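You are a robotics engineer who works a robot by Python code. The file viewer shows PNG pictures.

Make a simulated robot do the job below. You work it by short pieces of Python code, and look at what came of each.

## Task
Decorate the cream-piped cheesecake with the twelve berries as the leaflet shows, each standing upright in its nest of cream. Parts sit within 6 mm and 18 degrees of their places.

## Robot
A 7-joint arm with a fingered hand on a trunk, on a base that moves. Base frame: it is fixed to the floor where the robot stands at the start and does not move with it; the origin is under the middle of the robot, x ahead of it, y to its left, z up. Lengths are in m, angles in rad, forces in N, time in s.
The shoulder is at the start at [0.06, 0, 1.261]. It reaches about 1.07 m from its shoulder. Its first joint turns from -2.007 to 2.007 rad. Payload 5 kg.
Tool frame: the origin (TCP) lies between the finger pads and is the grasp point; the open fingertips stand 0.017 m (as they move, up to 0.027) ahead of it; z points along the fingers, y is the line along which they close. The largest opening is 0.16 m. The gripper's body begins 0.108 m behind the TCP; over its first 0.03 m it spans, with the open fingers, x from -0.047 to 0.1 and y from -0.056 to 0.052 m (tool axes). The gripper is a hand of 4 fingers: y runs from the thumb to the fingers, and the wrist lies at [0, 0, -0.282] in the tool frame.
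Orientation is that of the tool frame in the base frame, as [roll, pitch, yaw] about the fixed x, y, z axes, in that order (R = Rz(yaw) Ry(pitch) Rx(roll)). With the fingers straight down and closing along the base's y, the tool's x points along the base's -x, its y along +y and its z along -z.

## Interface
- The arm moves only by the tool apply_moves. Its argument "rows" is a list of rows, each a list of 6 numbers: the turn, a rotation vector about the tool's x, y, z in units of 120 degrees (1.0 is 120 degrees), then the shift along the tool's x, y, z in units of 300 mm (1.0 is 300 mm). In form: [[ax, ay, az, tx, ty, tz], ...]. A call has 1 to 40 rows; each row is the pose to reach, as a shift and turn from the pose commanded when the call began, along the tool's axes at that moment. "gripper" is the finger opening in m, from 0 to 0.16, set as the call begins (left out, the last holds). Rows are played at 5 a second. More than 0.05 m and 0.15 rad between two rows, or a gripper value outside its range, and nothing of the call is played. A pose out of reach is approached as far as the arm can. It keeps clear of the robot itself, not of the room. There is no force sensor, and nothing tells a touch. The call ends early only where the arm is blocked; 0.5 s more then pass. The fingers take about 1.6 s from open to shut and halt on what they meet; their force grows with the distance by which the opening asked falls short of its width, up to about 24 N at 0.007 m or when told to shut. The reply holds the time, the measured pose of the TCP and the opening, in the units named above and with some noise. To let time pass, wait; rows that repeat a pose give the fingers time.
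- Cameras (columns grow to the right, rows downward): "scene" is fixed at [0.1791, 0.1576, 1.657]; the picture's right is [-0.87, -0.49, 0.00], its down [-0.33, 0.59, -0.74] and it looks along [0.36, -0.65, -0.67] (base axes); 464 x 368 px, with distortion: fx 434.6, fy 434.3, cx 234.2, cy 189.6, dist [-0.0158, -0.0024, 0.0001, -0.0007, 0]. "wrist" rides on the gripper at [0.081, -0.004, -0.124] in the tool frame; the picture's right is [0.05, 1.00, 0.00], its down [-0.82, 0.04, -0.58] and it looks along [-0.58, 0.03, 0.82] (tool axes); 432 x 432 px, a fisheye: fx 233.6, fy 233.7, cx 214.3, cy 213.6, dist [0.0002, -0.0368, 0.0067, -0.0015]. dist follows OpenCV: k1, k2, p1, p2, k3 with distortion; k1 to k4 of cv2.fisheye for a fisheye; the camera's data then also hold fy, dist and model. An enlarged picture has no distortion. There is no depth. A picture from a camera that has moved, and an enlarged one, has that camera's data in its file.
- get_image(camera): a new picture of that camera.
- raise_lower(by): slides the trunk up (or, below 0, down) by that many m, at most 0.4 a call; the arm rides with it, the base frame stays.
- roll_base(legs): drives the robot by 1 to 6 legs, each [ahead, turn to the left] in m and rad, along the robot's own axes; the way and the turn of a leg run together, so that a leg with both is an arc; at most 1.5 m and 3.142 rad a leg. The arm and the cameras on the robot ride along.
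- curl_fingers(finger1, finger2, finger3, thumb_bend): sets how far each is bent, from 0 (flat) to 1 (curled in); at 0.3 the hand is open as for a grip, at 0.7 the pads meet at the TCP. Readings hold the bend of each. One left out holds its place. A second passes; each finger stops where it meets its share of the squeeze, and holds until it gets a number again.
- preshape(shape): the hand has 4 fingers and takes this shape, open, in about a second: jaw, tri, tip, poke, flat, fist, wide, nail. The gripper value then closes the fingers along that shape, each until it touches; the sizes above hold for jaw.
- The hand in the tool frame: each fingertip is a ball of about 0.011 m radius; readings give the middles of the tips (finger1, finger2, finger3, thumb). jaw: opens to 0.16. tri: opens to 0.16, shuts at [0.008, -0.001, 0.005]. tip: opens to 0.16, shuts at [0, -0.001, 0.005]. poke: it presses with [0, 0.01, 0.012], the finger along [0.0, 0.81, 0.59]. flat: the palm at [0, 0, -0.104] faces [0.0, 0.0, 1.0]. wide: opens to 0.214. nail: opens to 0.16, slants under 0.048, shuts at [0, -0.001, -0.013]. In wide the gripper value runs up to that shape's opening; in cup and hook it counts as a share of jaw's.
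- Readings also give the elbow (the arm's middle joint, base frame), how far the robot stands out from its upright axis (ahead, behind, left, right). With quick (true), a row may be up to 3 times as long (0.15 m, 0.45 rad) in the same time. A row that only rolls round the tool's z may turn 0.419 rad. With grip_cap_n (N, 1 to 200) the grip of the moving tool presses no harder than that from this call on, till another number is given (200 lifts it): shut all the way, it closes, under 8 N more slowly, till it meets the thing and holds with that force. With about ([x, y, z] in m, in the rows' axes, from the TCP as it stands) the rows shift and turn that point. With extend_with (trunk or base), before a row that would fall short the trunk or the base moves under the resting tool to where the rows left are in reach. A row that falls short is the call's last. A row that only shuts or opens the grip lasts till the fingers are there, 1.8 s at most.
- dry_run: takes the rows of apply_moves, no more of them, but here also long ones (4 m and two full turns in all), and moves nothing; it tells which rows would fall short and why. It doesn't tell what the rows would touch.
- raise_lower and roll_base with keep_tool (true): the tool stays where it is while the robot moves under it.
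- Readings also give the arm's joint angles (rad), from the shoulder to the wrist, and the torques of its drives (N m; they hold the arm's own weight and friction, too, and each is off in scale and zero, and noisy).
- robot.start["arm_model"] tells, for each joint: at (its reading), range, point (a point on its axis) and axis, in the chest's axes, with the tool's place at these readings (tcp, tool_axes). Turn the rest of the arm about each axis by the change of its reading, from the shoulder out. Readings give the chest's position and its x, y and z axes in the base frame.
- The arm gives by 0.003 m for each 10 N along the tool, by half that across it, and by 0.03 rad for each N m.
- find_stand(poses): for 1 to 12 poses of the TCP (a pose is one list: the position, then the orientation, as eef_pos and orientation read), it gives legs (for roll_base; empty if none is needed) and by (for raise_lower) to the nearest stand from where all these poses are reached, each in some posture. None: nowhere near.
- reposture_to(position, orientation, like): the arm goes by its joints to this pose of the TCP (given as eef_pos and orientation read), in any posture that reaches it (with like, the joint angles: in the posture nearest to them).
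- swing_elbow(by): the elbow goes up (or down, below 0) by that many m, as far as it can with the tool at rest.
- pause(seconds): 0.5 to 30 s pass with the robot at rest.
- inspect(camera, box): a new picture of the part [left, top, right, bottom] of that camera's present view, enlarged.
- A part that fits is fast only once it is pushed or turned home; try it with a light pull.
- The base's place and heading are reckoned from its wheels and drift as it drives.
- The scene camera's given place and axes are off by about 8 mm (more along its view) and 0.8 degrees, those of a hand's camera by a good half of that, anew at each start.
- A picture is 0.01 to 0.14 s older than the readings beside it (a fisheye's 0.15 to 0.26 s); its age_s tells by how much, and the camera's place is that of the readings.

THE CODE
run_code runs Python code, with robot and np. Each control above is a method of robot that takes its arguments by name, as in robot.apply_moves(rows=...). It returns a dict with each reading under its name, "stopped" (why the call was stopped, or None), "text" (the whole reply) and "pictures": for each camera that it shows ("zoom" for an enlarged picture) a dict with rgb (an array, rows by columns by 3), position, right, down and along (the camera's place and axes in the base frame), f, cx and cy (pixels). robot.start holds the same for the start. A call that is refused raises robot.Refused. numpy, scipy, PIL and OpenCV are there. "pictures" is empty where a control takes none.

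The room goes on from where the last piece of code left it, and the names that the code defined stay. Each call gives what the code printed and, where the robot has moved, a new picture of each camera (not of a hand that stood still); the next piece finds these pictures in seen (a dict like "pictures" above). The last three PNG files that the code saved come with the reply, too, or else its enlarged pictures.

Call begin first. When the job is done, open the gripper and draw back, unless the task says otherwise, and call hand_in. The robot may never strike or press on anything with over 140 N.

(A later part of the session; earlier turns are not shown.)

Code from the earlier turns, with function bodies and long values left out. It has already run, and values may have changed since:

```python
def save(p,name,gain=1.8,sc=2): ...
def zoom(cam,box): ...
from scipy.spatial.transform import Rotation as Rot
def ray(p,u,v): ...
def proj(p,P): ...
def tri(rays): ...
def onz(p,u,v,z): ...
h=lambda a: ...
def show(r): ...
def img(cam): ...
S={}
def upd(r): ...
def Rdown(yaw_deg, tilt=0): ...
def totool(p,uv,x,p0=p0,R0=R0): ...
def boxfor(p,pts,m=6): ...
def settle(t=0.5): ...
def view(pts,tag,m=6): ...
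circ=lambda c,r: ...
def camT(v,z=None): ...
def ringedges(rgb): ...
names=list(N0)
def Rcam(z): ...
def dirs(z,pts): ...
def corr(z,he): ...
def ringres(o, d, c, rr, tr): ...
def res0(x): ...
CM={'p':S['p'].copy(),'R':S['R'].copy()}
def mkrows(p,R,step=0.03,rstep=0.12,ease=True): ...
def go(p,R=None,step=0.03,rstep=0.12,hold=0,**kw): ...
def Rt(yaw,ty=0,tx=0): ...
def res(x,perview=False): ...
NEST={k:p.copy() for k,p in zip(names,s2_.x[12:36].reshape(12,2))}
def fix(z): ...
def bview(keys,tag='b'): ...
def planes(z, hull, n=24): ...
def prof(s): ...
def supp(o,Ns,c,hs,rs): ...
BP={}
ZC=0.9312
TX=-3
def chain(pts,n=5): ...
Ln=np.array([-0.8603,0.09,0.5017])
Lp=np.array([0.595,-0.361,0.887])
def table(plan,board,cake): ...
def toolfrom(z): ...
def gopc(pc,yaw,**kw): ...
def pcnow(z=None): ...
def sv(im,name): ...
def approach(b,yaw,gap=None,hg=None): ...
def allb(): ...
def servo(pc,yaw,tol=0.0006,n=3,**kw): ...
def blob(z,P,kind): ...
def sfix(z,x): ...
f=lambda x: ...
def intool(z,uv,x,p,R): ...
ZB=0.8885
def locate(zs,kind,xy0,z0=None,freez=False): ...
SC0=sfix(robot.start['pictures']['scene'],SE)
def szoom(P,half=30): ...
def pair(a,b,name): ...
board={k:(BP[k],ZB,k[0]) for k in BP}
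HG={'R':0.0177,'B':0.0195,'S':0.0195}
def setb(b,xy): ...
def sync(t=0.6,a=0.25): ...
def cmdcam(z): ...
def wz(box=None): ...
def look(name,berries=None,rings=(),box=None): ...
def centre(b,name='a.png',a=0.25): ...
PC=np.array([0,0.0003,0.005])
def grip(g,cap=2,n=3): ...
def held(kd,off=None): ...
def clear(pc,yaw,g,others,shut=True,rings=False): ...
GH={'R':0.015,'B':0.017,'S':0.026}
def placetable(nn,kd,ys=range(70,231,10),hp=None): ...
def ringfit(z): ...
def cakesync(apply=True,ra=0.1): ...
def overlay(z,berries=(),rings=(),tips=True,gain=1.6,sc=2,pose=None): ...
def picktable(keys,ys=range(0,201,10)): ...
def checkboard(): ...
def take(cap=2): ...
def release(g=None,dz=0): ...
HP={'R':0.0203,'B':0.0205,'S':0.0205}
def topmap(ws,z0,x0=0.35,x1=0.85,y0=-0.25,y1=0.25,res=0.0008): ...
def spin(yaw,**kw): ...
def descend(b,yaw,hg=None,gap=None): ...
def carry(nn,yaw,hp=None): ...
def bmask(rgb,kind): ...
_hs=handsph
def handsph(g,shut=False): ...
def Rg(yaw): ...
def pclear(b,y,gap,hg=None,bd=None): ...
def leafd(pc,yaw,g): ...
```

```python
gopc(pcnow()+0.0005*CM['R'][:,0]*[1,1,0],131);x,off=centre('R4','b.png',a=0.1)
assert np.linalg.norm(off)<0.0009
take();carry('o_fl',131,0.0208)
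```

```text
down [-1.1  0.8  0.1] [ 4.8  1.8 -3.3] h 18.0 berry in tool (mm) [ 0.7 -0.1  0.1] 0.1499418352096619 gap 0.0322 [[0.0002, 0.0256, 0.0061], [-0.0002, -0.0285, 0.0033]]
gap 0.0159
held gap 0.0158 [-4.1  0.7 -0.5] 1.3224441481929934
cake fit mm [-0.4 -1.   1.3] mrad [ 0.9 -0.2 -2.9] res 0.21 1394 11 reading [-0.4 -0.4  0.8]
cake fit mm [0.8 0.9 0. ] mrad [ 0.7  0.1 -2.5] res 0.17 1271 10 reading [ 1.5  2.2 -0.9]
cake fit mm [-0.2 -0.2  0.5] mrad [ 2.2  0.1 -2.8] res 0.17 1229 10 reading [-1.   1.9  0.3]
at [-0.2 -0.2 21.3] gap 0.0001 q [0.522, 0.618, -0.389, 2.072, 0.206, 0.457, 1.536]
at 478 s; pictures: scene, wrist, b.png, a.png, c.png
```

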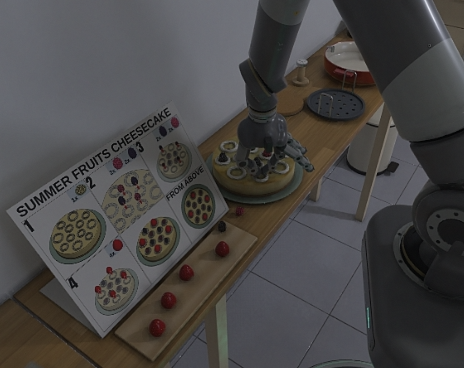

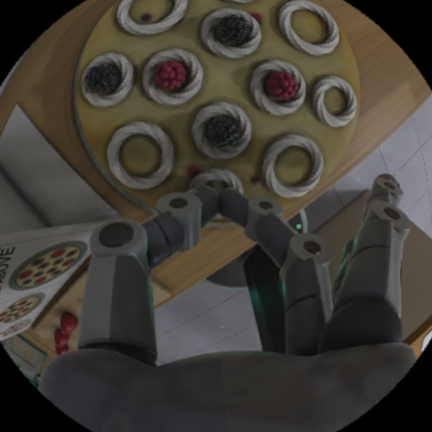

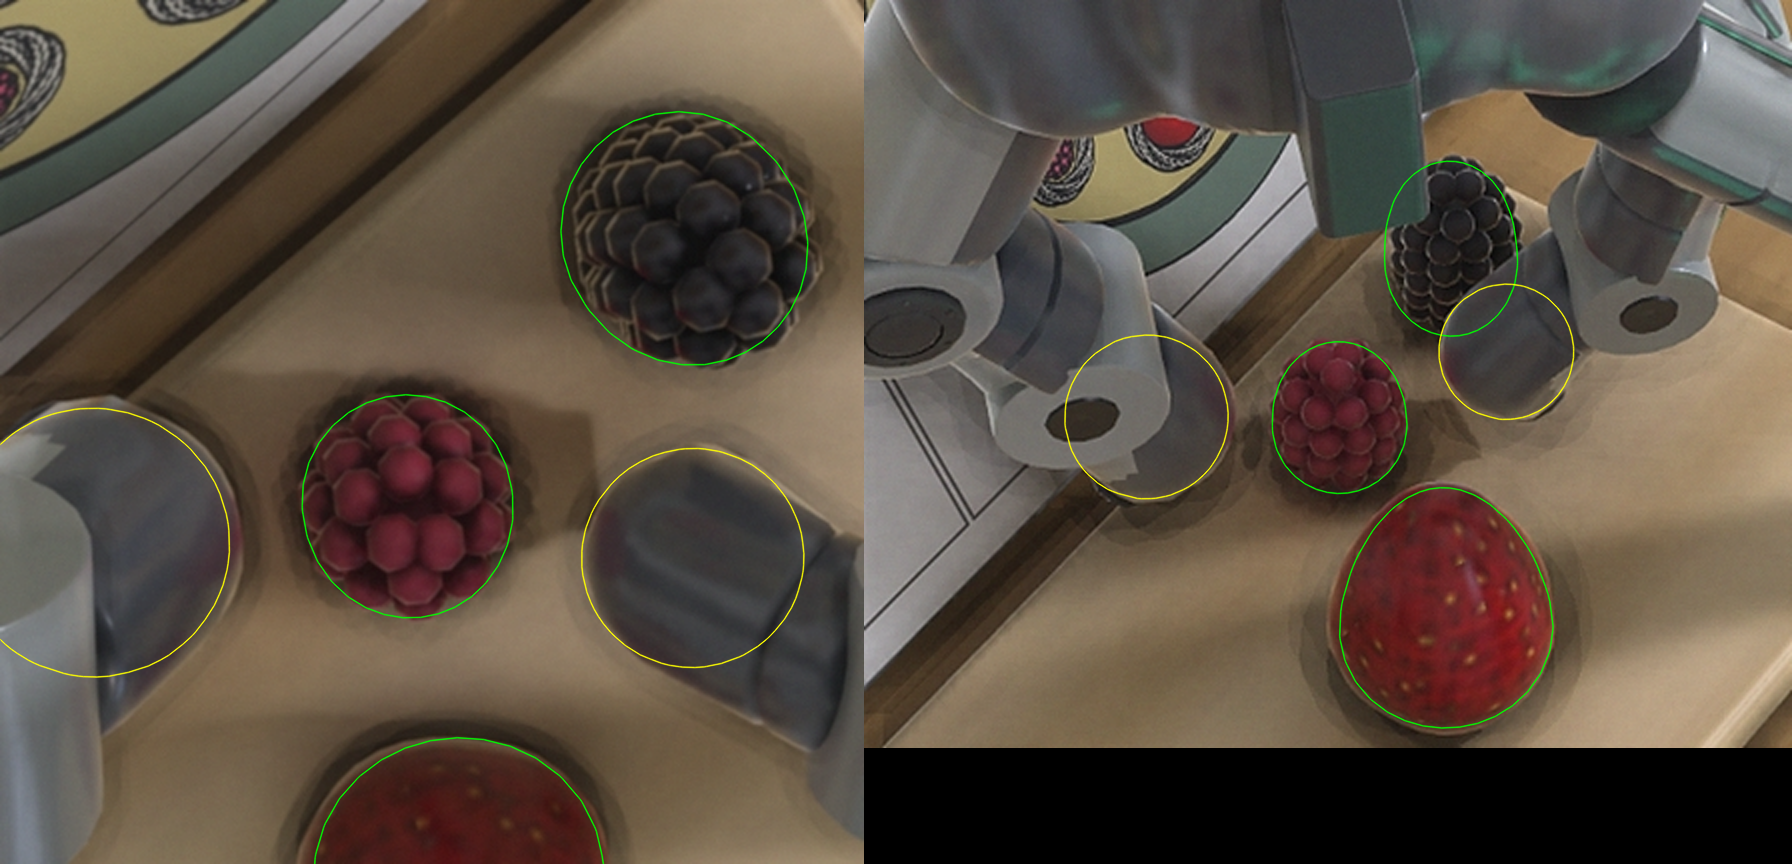

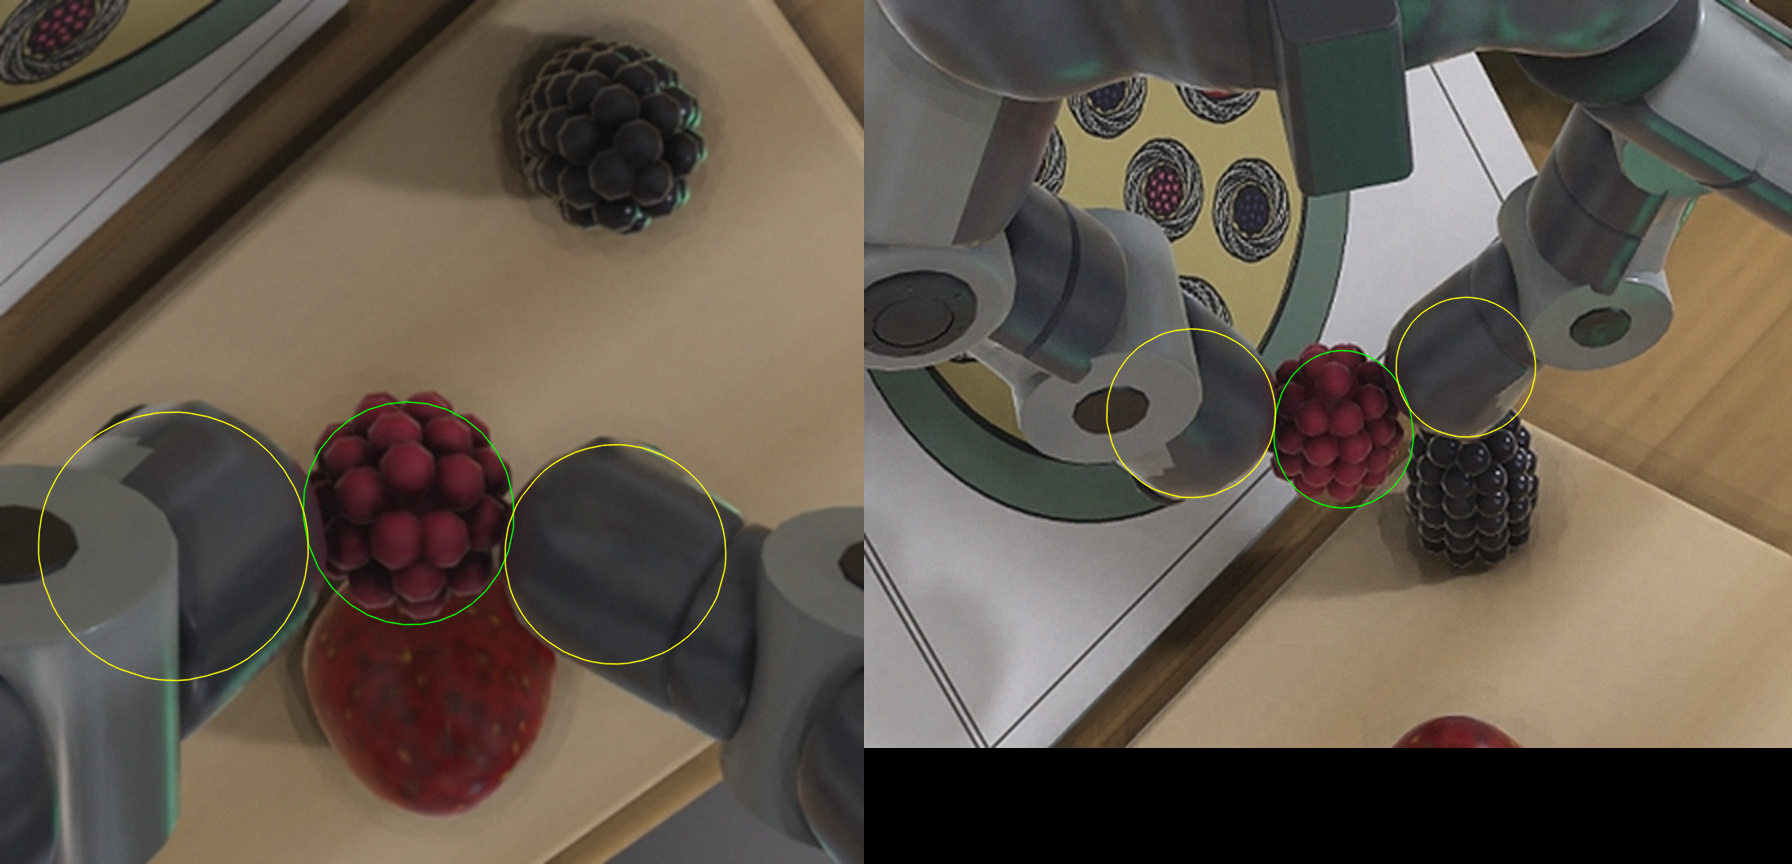

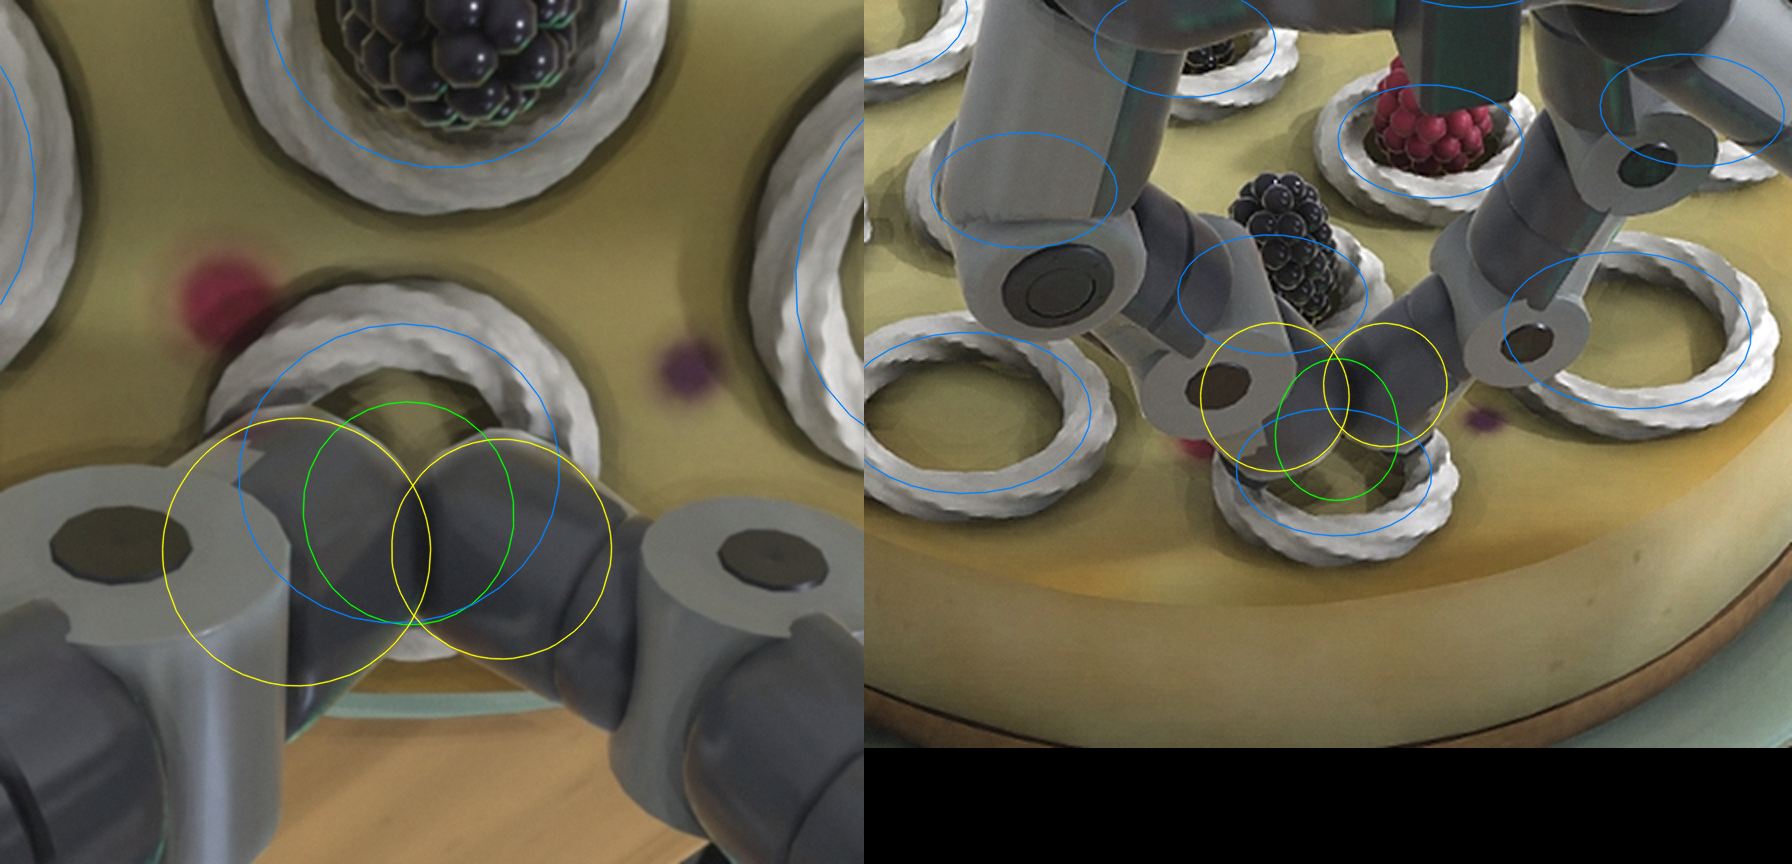

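```python
print(S['r']['text'])
gopc(pcnow()+[0,0,0.015],131,step=0.005);gopc(np.r_[NEST['o_fl'],1.0],131,step=0.012)
grip(0.07,2);cakesync()
z=wz([155,90,275,210]);s=szoom(np.r_[NEST['o_fl'],ZC+0.01]);pair(overlay(z,allb(),names,gain=1.4),overlay(s,allb(),names,gain=1.8),'a.png')
S['lean']=0
Pf=onz(SC0,239,211,0.887);print(Pf)
gopc(np.r_[0.49,-0.56,1.0],110);S['yaw']=110;sync()
sF=szoom(Pf,22);w=img('wrist');zF=wz(boxfor(fix(w),circ(Pf,0.03)))
pair(overlay(zF,tips=False),overlay(sF,tips=False,gain=2.2),'b.png')
```

```text
t: 478.4
eef_pos: [0.5423, -0.6022, 0.9572]
orientation: [3.088, -0.141, -0.851]
finger_gap: 0.0001
shape: tip
bend: [0.07, 0.71, 0.1, 0.7]
fingertips: [[0.0297, 0.1171, -0.0084], [0.0003, 0.0081, 0.006], [-0.0299, 0.115, -0.0068], [-0.0004, -0.0104, 0.0039]]
joint angles: [0.522, 0.618, -0.389, 2.072, 0.206, 0.457, 1.536]
joint torques: [-0.7, -17.74, -1.28, -4.31, 0.02, -0.42, -0.08]
elbow: [0.3694, -0.3968, 1.5546]
trunk travel left (down, up): [-0.87, 0.12]
robot x, y, heading: [0.0681, -0.3548, 0.351]
stands out: [0.435, 0.302, 0.345, 0.477]
chest position: [0.0656, -0.3592, 1.2618]
chest axes: [[0.9396, 0.3423, 0.0], [-0.3423, 0.9396, 0.0001], [0.0, -0.0001, 1.0]]
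cake fit mm [-0.4 -0.9 -1. ] mrad [ 0.6  0.6 -2.3] res 0.19 1405 11 reading [ 0.5 -0.6 -0.9]
[ 0.5547 -0.5123  0.887 ]
at 486 s; pictures: scene, wrist, a.png, b.png
```

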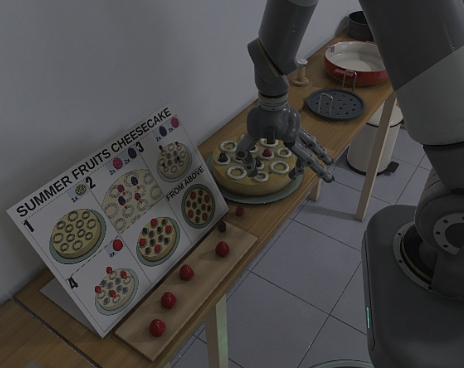

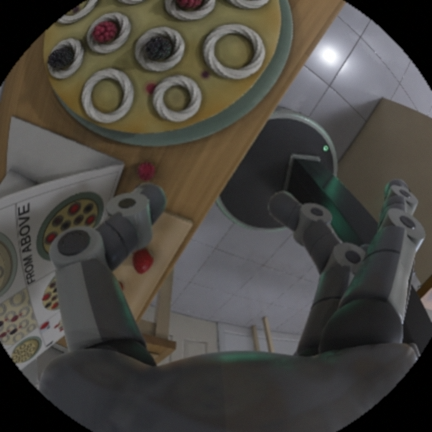

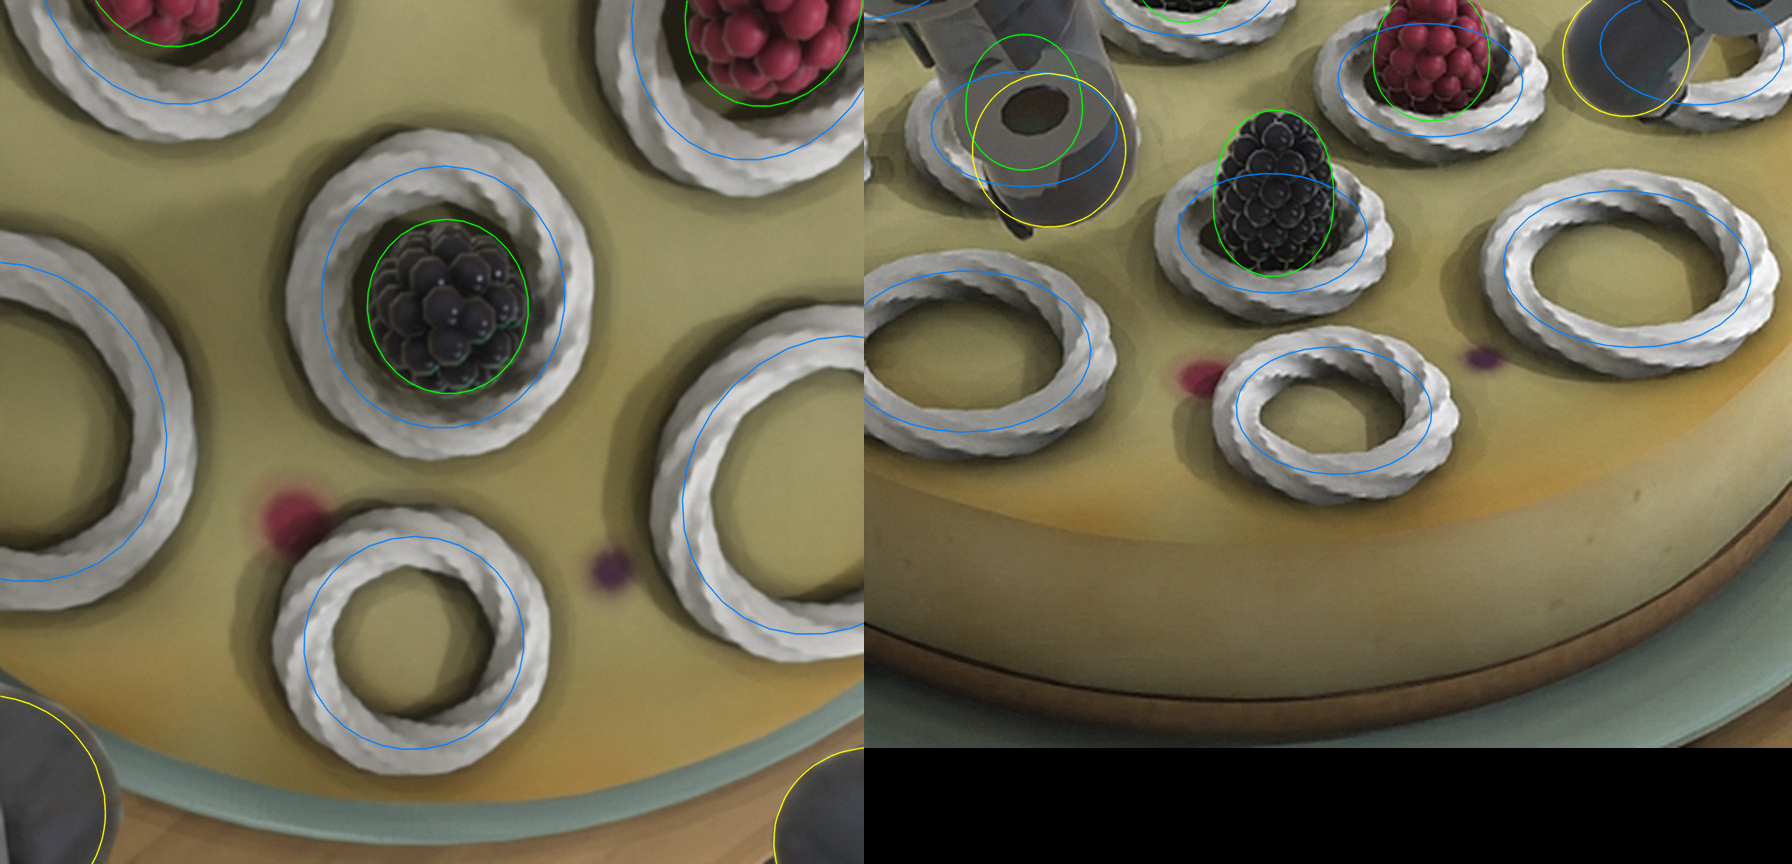

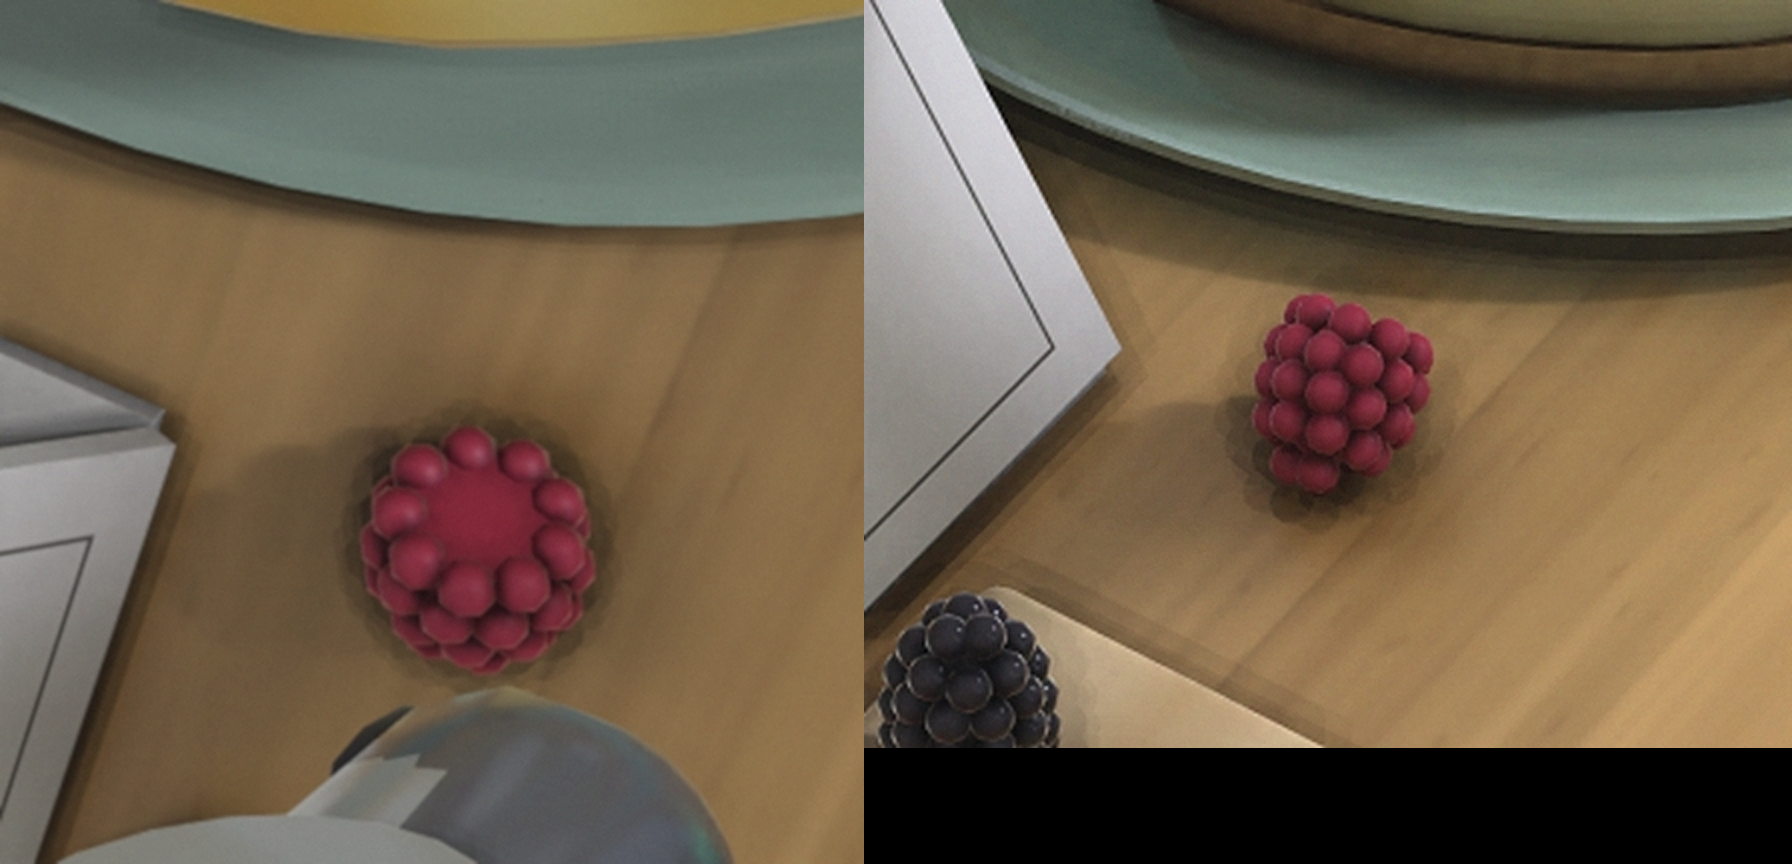

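```python
FV=[]
for p,yaw in [((0.54,-0.50,0.985),100),((0.53,-0.50,0.985),160),((0.54,-0.55,1.0),65)]:
    gopc(p,yaw,gripper=0.08);S['yaw']=yaw;sync(0.8,a=0.35);w=img('wrist')
    z=wz(boxfor(fix(w),circ(Pf,0.04),0));FV.append(z);print(S['r']['joint angles'])
for i,z in enumerate(FV): save(z,'abc'[i]+'.png',1.6)
```

```text
[0.225, 0.56, -0.55, 2.091, 0.234, 0.75, 2.053]
[0.4, 0.483, -0.323, 2.154, 0.023, 0.621, 1.269]
[0.234, 0.62, -0.702, 2.012, 0.328, 0.899, 2.402]
at 497 s; pictures: scene, wrist, a.png, b.png, c.png
```

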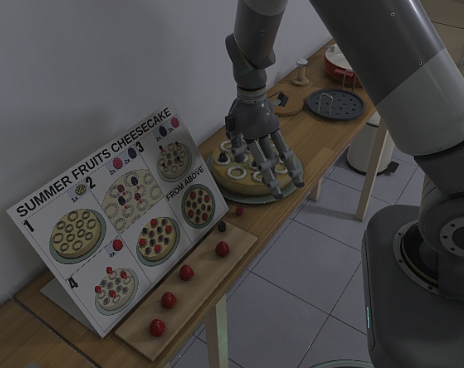

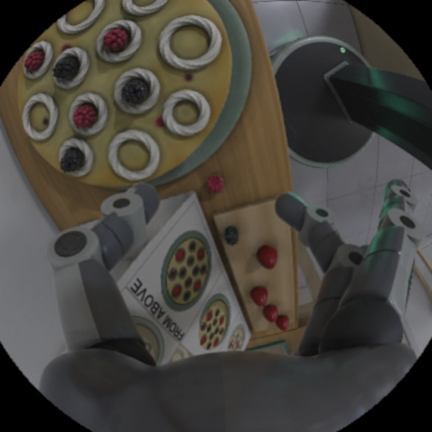

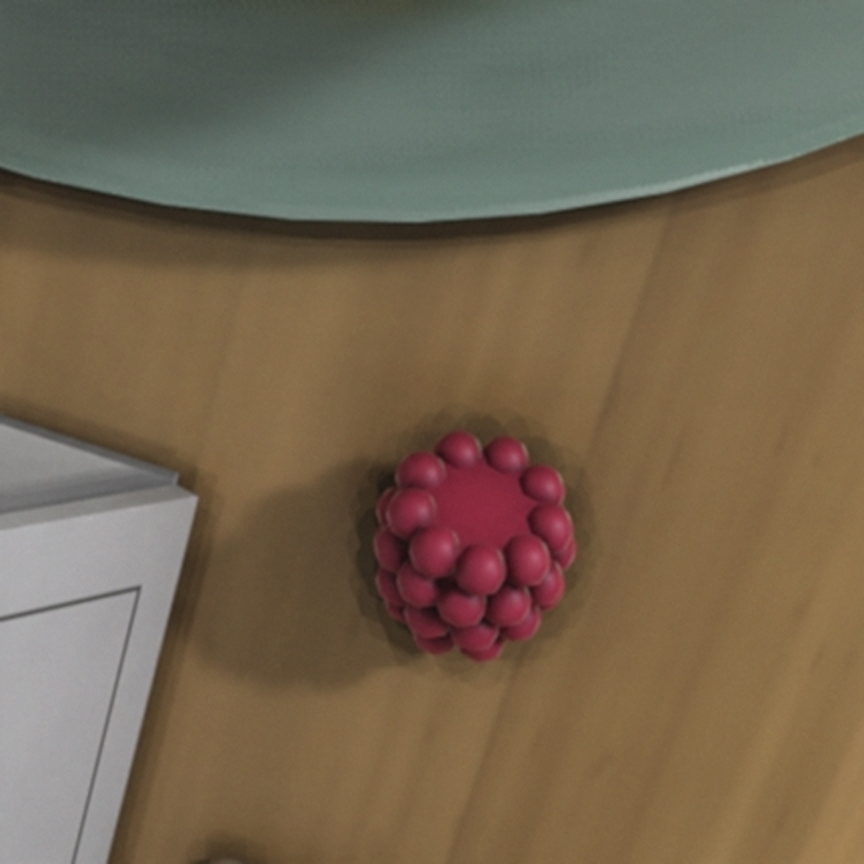

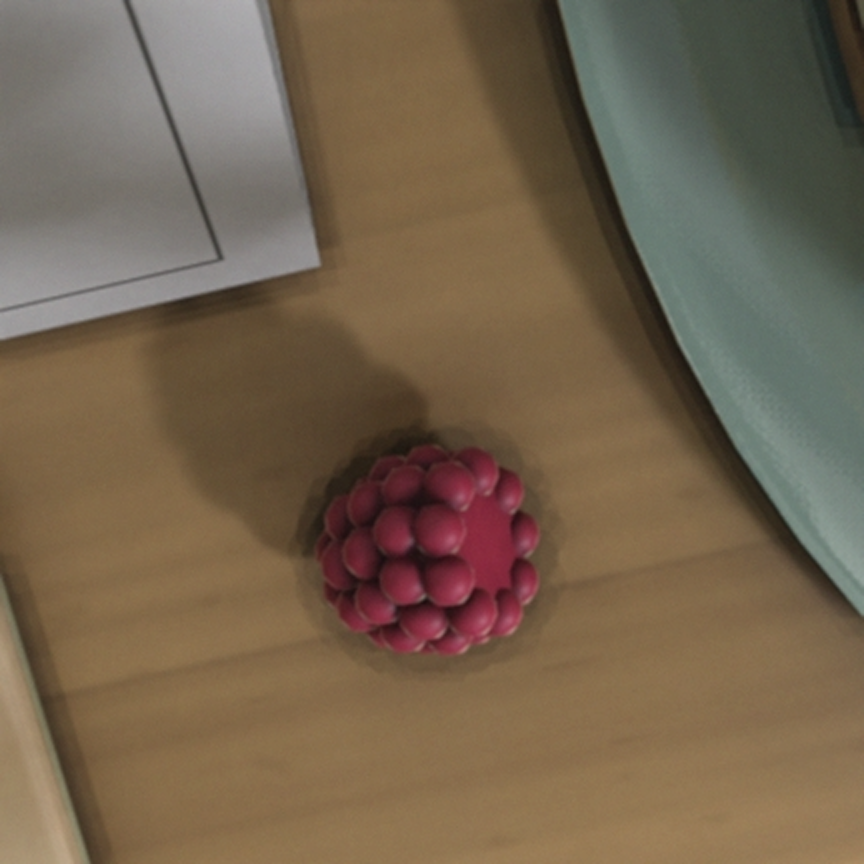

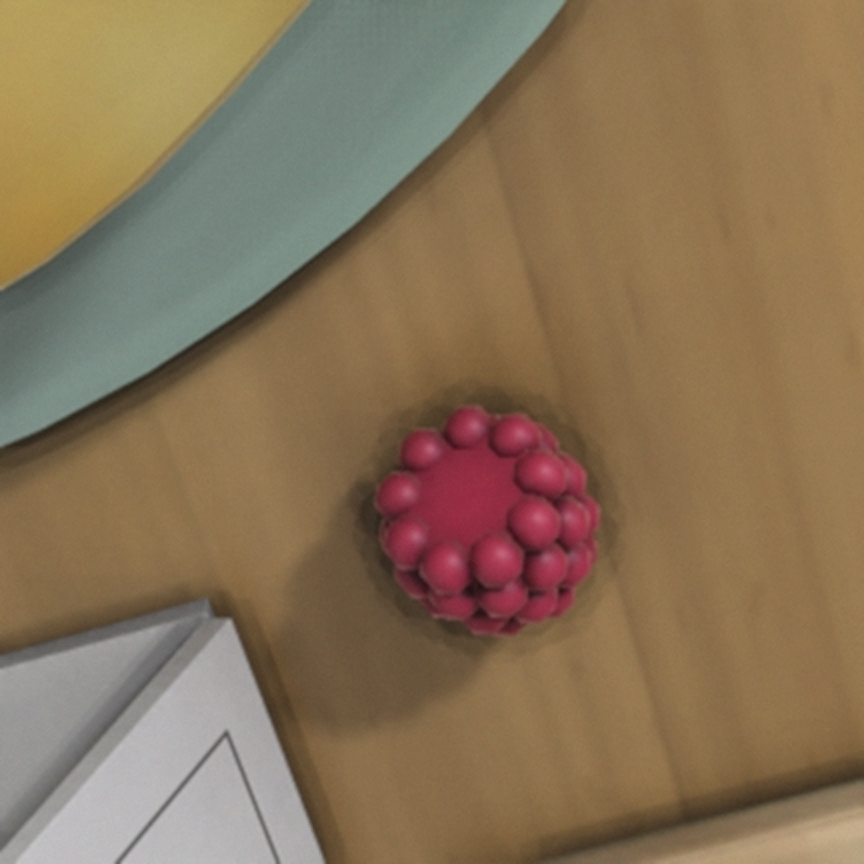

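```python
A=[(460,453),(506,456),(543,485),(550,525),(526,558),(481,570),(434,552),(411,511),(420,475)]
Bb=[(520,535),(520,581),(503,612),(474,613),(450,581),(439,531),(450,485),(476,470),(505,490)]
Cc=[(423,451),(467,428),(514,435),(541,475),(535,522),(497,559),(446,567),(406,540),(399,495)]
F=[fix(z) for z in FV]
Q=[tri([ray(f,*h(u)) for f,u in zip(F,us)]) for us in zip(A,Bb,Cc)]
print(np.round([q[1] for q in Q],4).mean(0));Q=np.array([q[0] for q in Q]);qc=Q.mean(0);nb=np.linalg.svd(Q-qc)[2][2];nb*=np.sign(nb[2]);print('base',qc,nb,'radius',np.linalg.norm(Q-qc,axis=1).mean(),np.degrees(np.arcsin(nb[2])),np.degrees(np.arctan2(nb[1],nb[0])))
print('centre',tri([ray(f,*h(u)) for f,u in zip(F,[(476,546),(429,551),(487,520)])]+[ray(sF,*h((1343-864,392)))]))
print('leaflet corner',tri([ray(f,*h(u)) for f,u in zip(F,[(197,496),(320,266),(230,618)])]+[ray(sF,*h((1121-864,349)))]))
print('stand corner',tri([ray(F[0],*h((178,476))),ray(F[2],*h((208,600)))]))
for zz in (0.880,0.885,0.89):
    print(zz,[round(np.linalg.norm(onz(f,*h(u),zz)[:2]-[0.5955,-0.669]),4) for f,u in [(F[0],(400,221)),(F[1],(680,345)),(F[2],(260,300)),(sF,(1500-864,207))]])
```

```text
[0.0013 0.0019 0.001 ]
base [ 0.5512 -0.5148  0.8966] [-0.4763 -0.1611  0.8644] radius 0.006752293887208669 59.811594101046424 -161.3170414398528
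centre (array([ 0.5509, -0.5092,  0.8907]), [np.float64(0.000703945320219068), np.float64(0.00037217130998103674), np.float64(0.0005855312892370649), np.float64(0.0002490219711738844)])
leaflet corner (array([ 0.5792, -0.5068,  0.8862]), [np.float64(0.00043327149805354035), np.float64(0.00029233523732804433), np.float64(0.00010070561740956381), np.float64(0.00032735482246696077)])
stand corner (array([ 0.5813, -0.5072,  0.8821]), [np.float64(0.00025924752158451396), np.float64(0.00025924752158456996)])
0.88 [np.float64(0.1372), np.float64(0.1337), np.float64(0.139), np.float64(0.1214)]
0.885 [np.float64(0.1362), np.float64(0.1339), np.float64(0.1374), np.float64(0.1265)]
0.89 [np.float64(0.1353), np.float64(0.1341), np.float64(0.1357), np.float64(0.1316)]
at 497 s; pictures: none, as the robot has not moved
```

```python
best=[]
for i in range(9):
    for j in range(9):
        Q=[tri([ray(F[0],*h(A[k])),ray(F[1],*h(Bb[(k+i)%9])),ray(F[2],*h(Cc[(k+j)%9]))]) for k in range(9)]
        best.append((np.mean([q[1] for q in Q]),i,j,np.array([q[0] for q in Q])))
best.sort(key=lambda t:t[0]);print([b[:3] for b in best[:3]])
Q=best[0][3];qc=Q.mean(0);nb=np.linalg.svd(Q-qc)[2][2];nb*=np.sign(nb[2]);print('base',qc,nb,'radius',np.linalg.norm(Q-qc,axis=1).mean(),'elev',np.degrees(np.arcsin(nb[2])),'az',np.degrees(np.arctan2(nb[1],nb[0])))
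```

```text
[(np.float64(0.0003006187444832375), 8, 0), (np.float64(0.0013919571953568634), 0, 0), (np.float64(0.00146763971337695), 7, 0)]
base [ 0.5512 -0.5148  0.8964] [ 0.082  -0.8033  0.59  ] radius 0.006999150087025071 elev 36.153721983598786 az -84.17095554468231
at 497 s; pictures: none, as the robot has not moved
```

```python
FB=np.array([0.5509,-0.5092,0.8907]);ZT=0.8805
def chk(tag=''):
    g=S['r']['finger_gap'];assert g>0.009,'berry lost at '+tag+' %s'%pcnow()
def carry(nn,yaw,hp=None,zs=0.995):
    kd=S['b'][0];hp=hp or HP[kd];S['nn']=nn
    gopc(np.r_[pcnow()[:2]-[0.015,0],zs],S['yaw'],step=0.012);chk('lift')
    if abs(yaw-S['yaw'])>60:
        y0=S['yaw'];V_=np.array([0.515,-0.56,1.005]) if False else np.array([0.50,-0.545,1.01])
        gopc(V_,y0,step=0.015);chk('via');n=int(np.ceil(abs(yaw-y0)/100))
        for k in range(1,n+1):
            gopc(V_,y0+(yaw-y0)*k/n,rstep=0.1);S['yaw']=y0+(yaw-y0)*k/n;chk('spin')
    else: gopc(np.r_[0.54,-0.57,zs],(S['yaw']+yaw)/2,step=0.015);S['yaw']=(S['yaw']+yaw)/2;chk('via')
    gopc(np.r_[NEST[nn],zs],yaw,step=0.015);S['yaw']=yaw;chk('over')
    gopc(np.r_[NEST[nn],ZC+0.055],yaw,step=0.008);cakesync();chk('hover')
    gopc(np.r_[NEST[nn],ZC+hp+0.007],yaw,step=0.006);cakesync();chk('low')
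    gopc(np.r_[NEST[nn],ZC+hp],yaw,step=0.003);cakesync()
    print('at',((pcnow()-np.r_[NEST[nn],ZC])*1000).round(1),'gap',S['r']['finger_gap'],'q',S['r']['joint angles']);look('c.png',held(kd),names)
print([(y,round(1000*leafd(np.r_[BP['B1'],ZB+0.0195],y,0.033),1),pclear('B1',y,0.033)) for y in (0,5,10,15,20)])
placetable('o_fr','B',range(190,251,10))
gopc(np.r_[0.50,-0.54,1.02],100);S['yaw']=100
x,off=descend('B1',372,hg=0.0195,gap=0.033)
```

```text
[(0, np.float64(20.0), (np.float64(0.015790915192965084), 'leaf')), (5, np.float64(17.8), (np.float64(0.012493828898755215), 'S1')), (10, np.float64(15.6), (np.float64(0.009719101762347962), 'S1')), (15, np.float64(13.4), (np.float64(0.008039114775893206), 'S1')), (20, np.float64(11.2), (np.float64(0.007784465917794738), 'S1'))]
o_fr own ring 0.7 190:20/6.8 200:23/6.9 210:27/7.8 220:30/9.7 230:24/10.1 240:9/9.9 250:3/9.9
spun [1.115, 0.284, 0.281, 2.248, -0.26, 0.764, -2.424]
hover [ 1.1  0.8 -0.9] [-2.6  1.9  1.9] located [ 0.5594 -0.4345  0.0004] 0.3489510528127271 was [ 0.5582 -0.4392] q [0.822, 0.578, 0.246, 2.103, -0.326, 0.59, -2.037]
Traceback (most recent call last):
  File "code63", line 21, in <module>
    x,off=descend('B1',372,hg=0.0195,gap=0.033)
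          ~~~~~~~^^^^^^^^^^^^^^^^^^^^^^^^^^^^^^
  File "code44", line 18, in descend
    assert x is not None and e<0.7 and np.linalg.norm(x[:2]-BP[b])<0.004,'berry moved'
           ^^^^^^^^^^^^^^^^^^^^^^^^^^^^^^^^^^^^^^^^^^^^^^^^^^^^^^^^^^^^^
AssertionError: berry moved
at 516 s; pictures: scene, wrist, b.png
```

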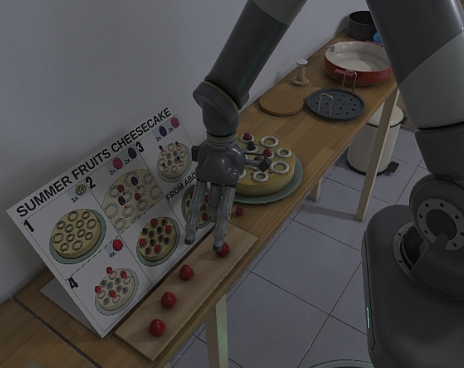

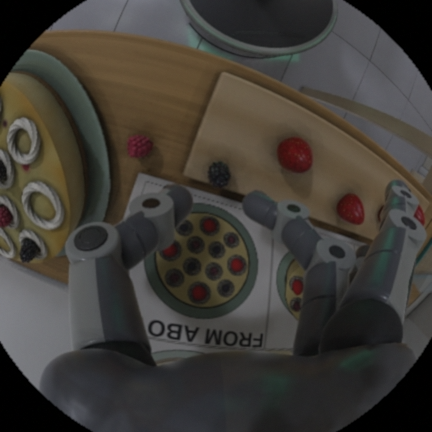

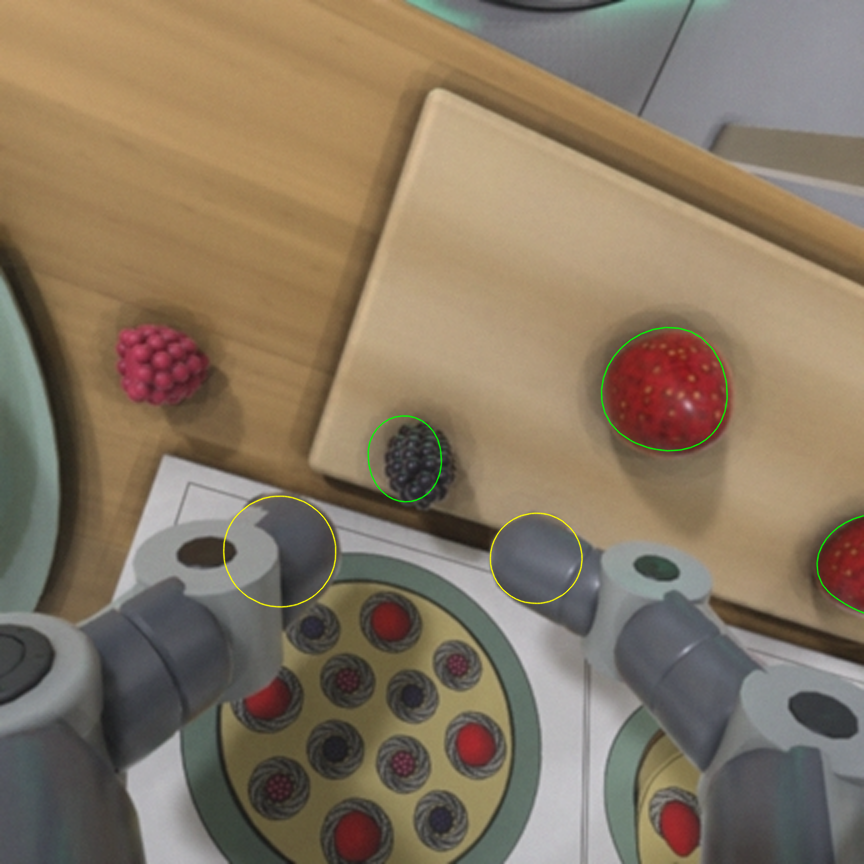

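```python
setb('B1',[0.5594,-0.4345])
print([(y,round(1000*leafd(np.r_[BP['B1'],ZB+0.0195],y,0.033),1),pclear('B1',y,0.033)) for y in (0,5,10,15,20)])
x,off=descend('B1',367,hg=0.0195,gap=0.033)
```

```text
[(0, np.float64(19.4), (np.float64(0.01515608603282001), 'leaf')), (5, np.float64(17.2), (np.float64(0.012138934548306854), 'S1')), (10, np.float64(14.9), (np.float64(0.00872617962195428), 'S1')), (15, np.float64(12.7), (np.float64(0.00615684345938959), 'S1')), (20, np.float64(10.5), (np.float64(0.00486698729308948), 'S1'))]
hover [ 0.3 -0.8 -0.6] [-0.3  0.7  1.1] located [ 0.56   -0.4345  0.0005] 0.33991610931511956 was [ 0.5594 -0.4345] q [0.803, 0.572, 0.232, 2.11, -0.307, 0.574, -1.951]
mid [-1.1  0.5  0.1] [-1.5 -0.1  1. ] [ 0.5594 -0.4337  0.0005] 0.29255183000984275
down [ 0.1 -0.7 -0.6] [-0.8  0.7  0.5] h 19.3 berry in tool (mm) None None gap 0.0345 [[0.0003, 0.0267, 0.0063], [-0.0004, -0.0295, 0.0042]]
at 524 s; pictures: scene, wrist, b.png, a.png
```

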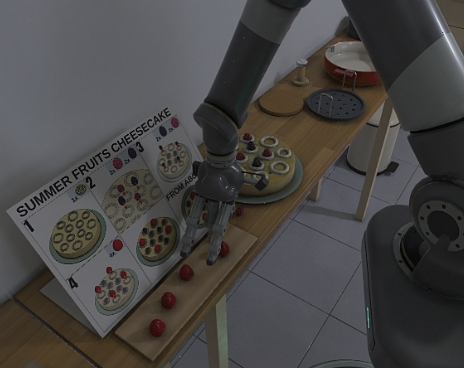

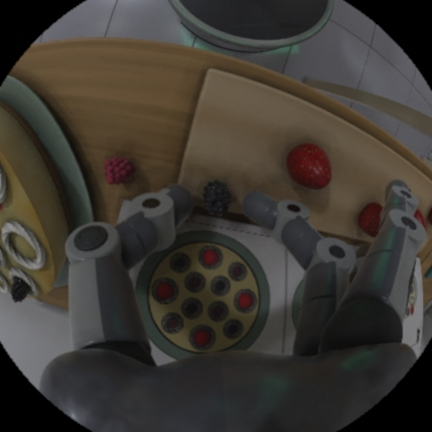

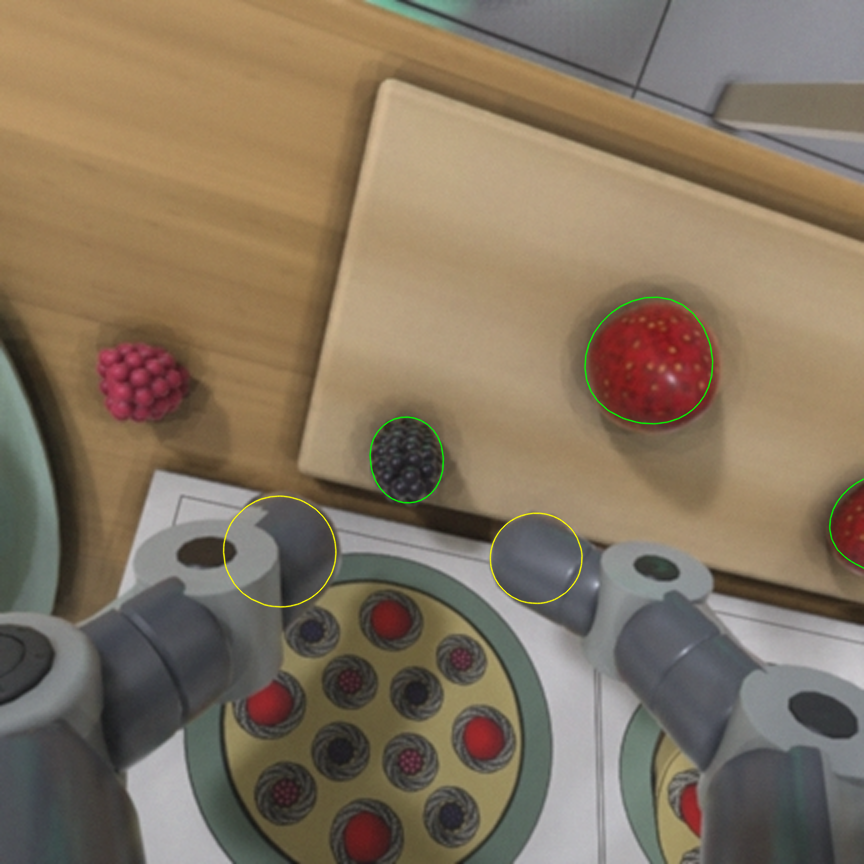

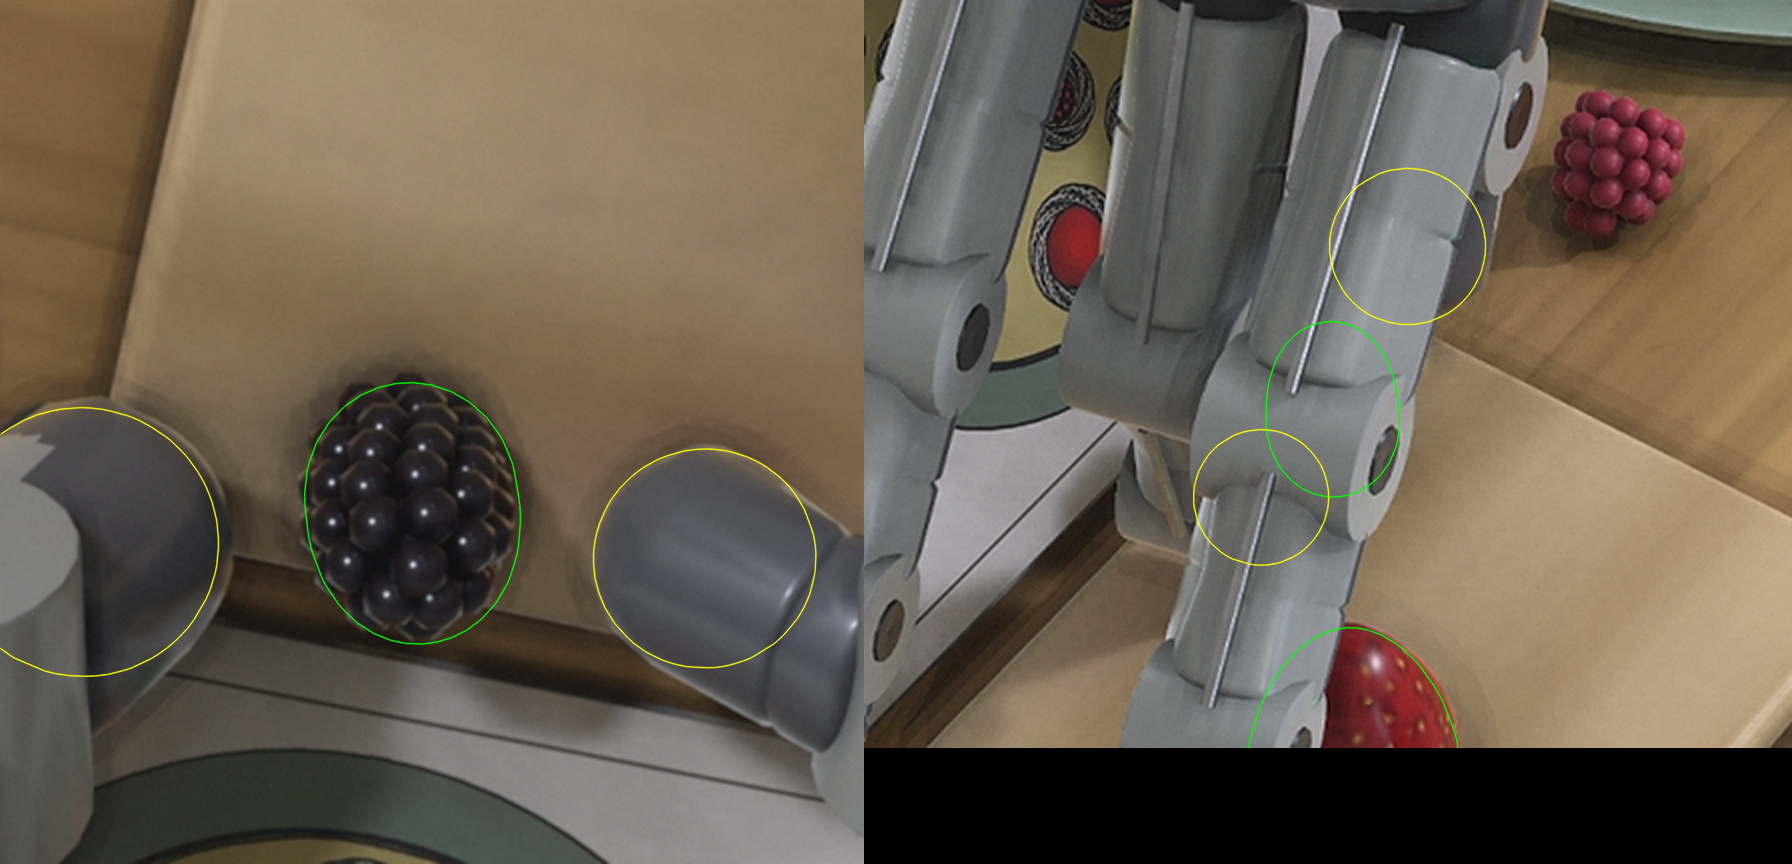

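```python
take(3);carry('o_fr',220,0.0206)
```

```text
gap 0.0164
held gap 0.0165 [-1.3 -0.6 -0. ] 3.0015315374073537
cake fit mm [ 0.1 -0.9  1.2] mrad [-6.7  0.4 -1.3] res 0.19 1090 9 reading [-0.4  0.4  0.4]
cake fit mm [-0.7 -0.1 -0.3] mrad [-6.8  0.3 -1.4] res 0.17 1102 9 reading [ 0.1  0.8 -1.7]
cake fit mm [-0.  -0.3  0.6] mrad [-8.   0.5 -1.1] res 0.16 1059 9 reading [ 1.5 -0.  -0.7]
at [-0.  -0.3 21.2] gap 0.0164 q [0.846, 0.728, -0.318, 1.806, 0.173, 0.703, -0.328]
at 553 s; pictures: scene, wrist, a.png, c.png
```

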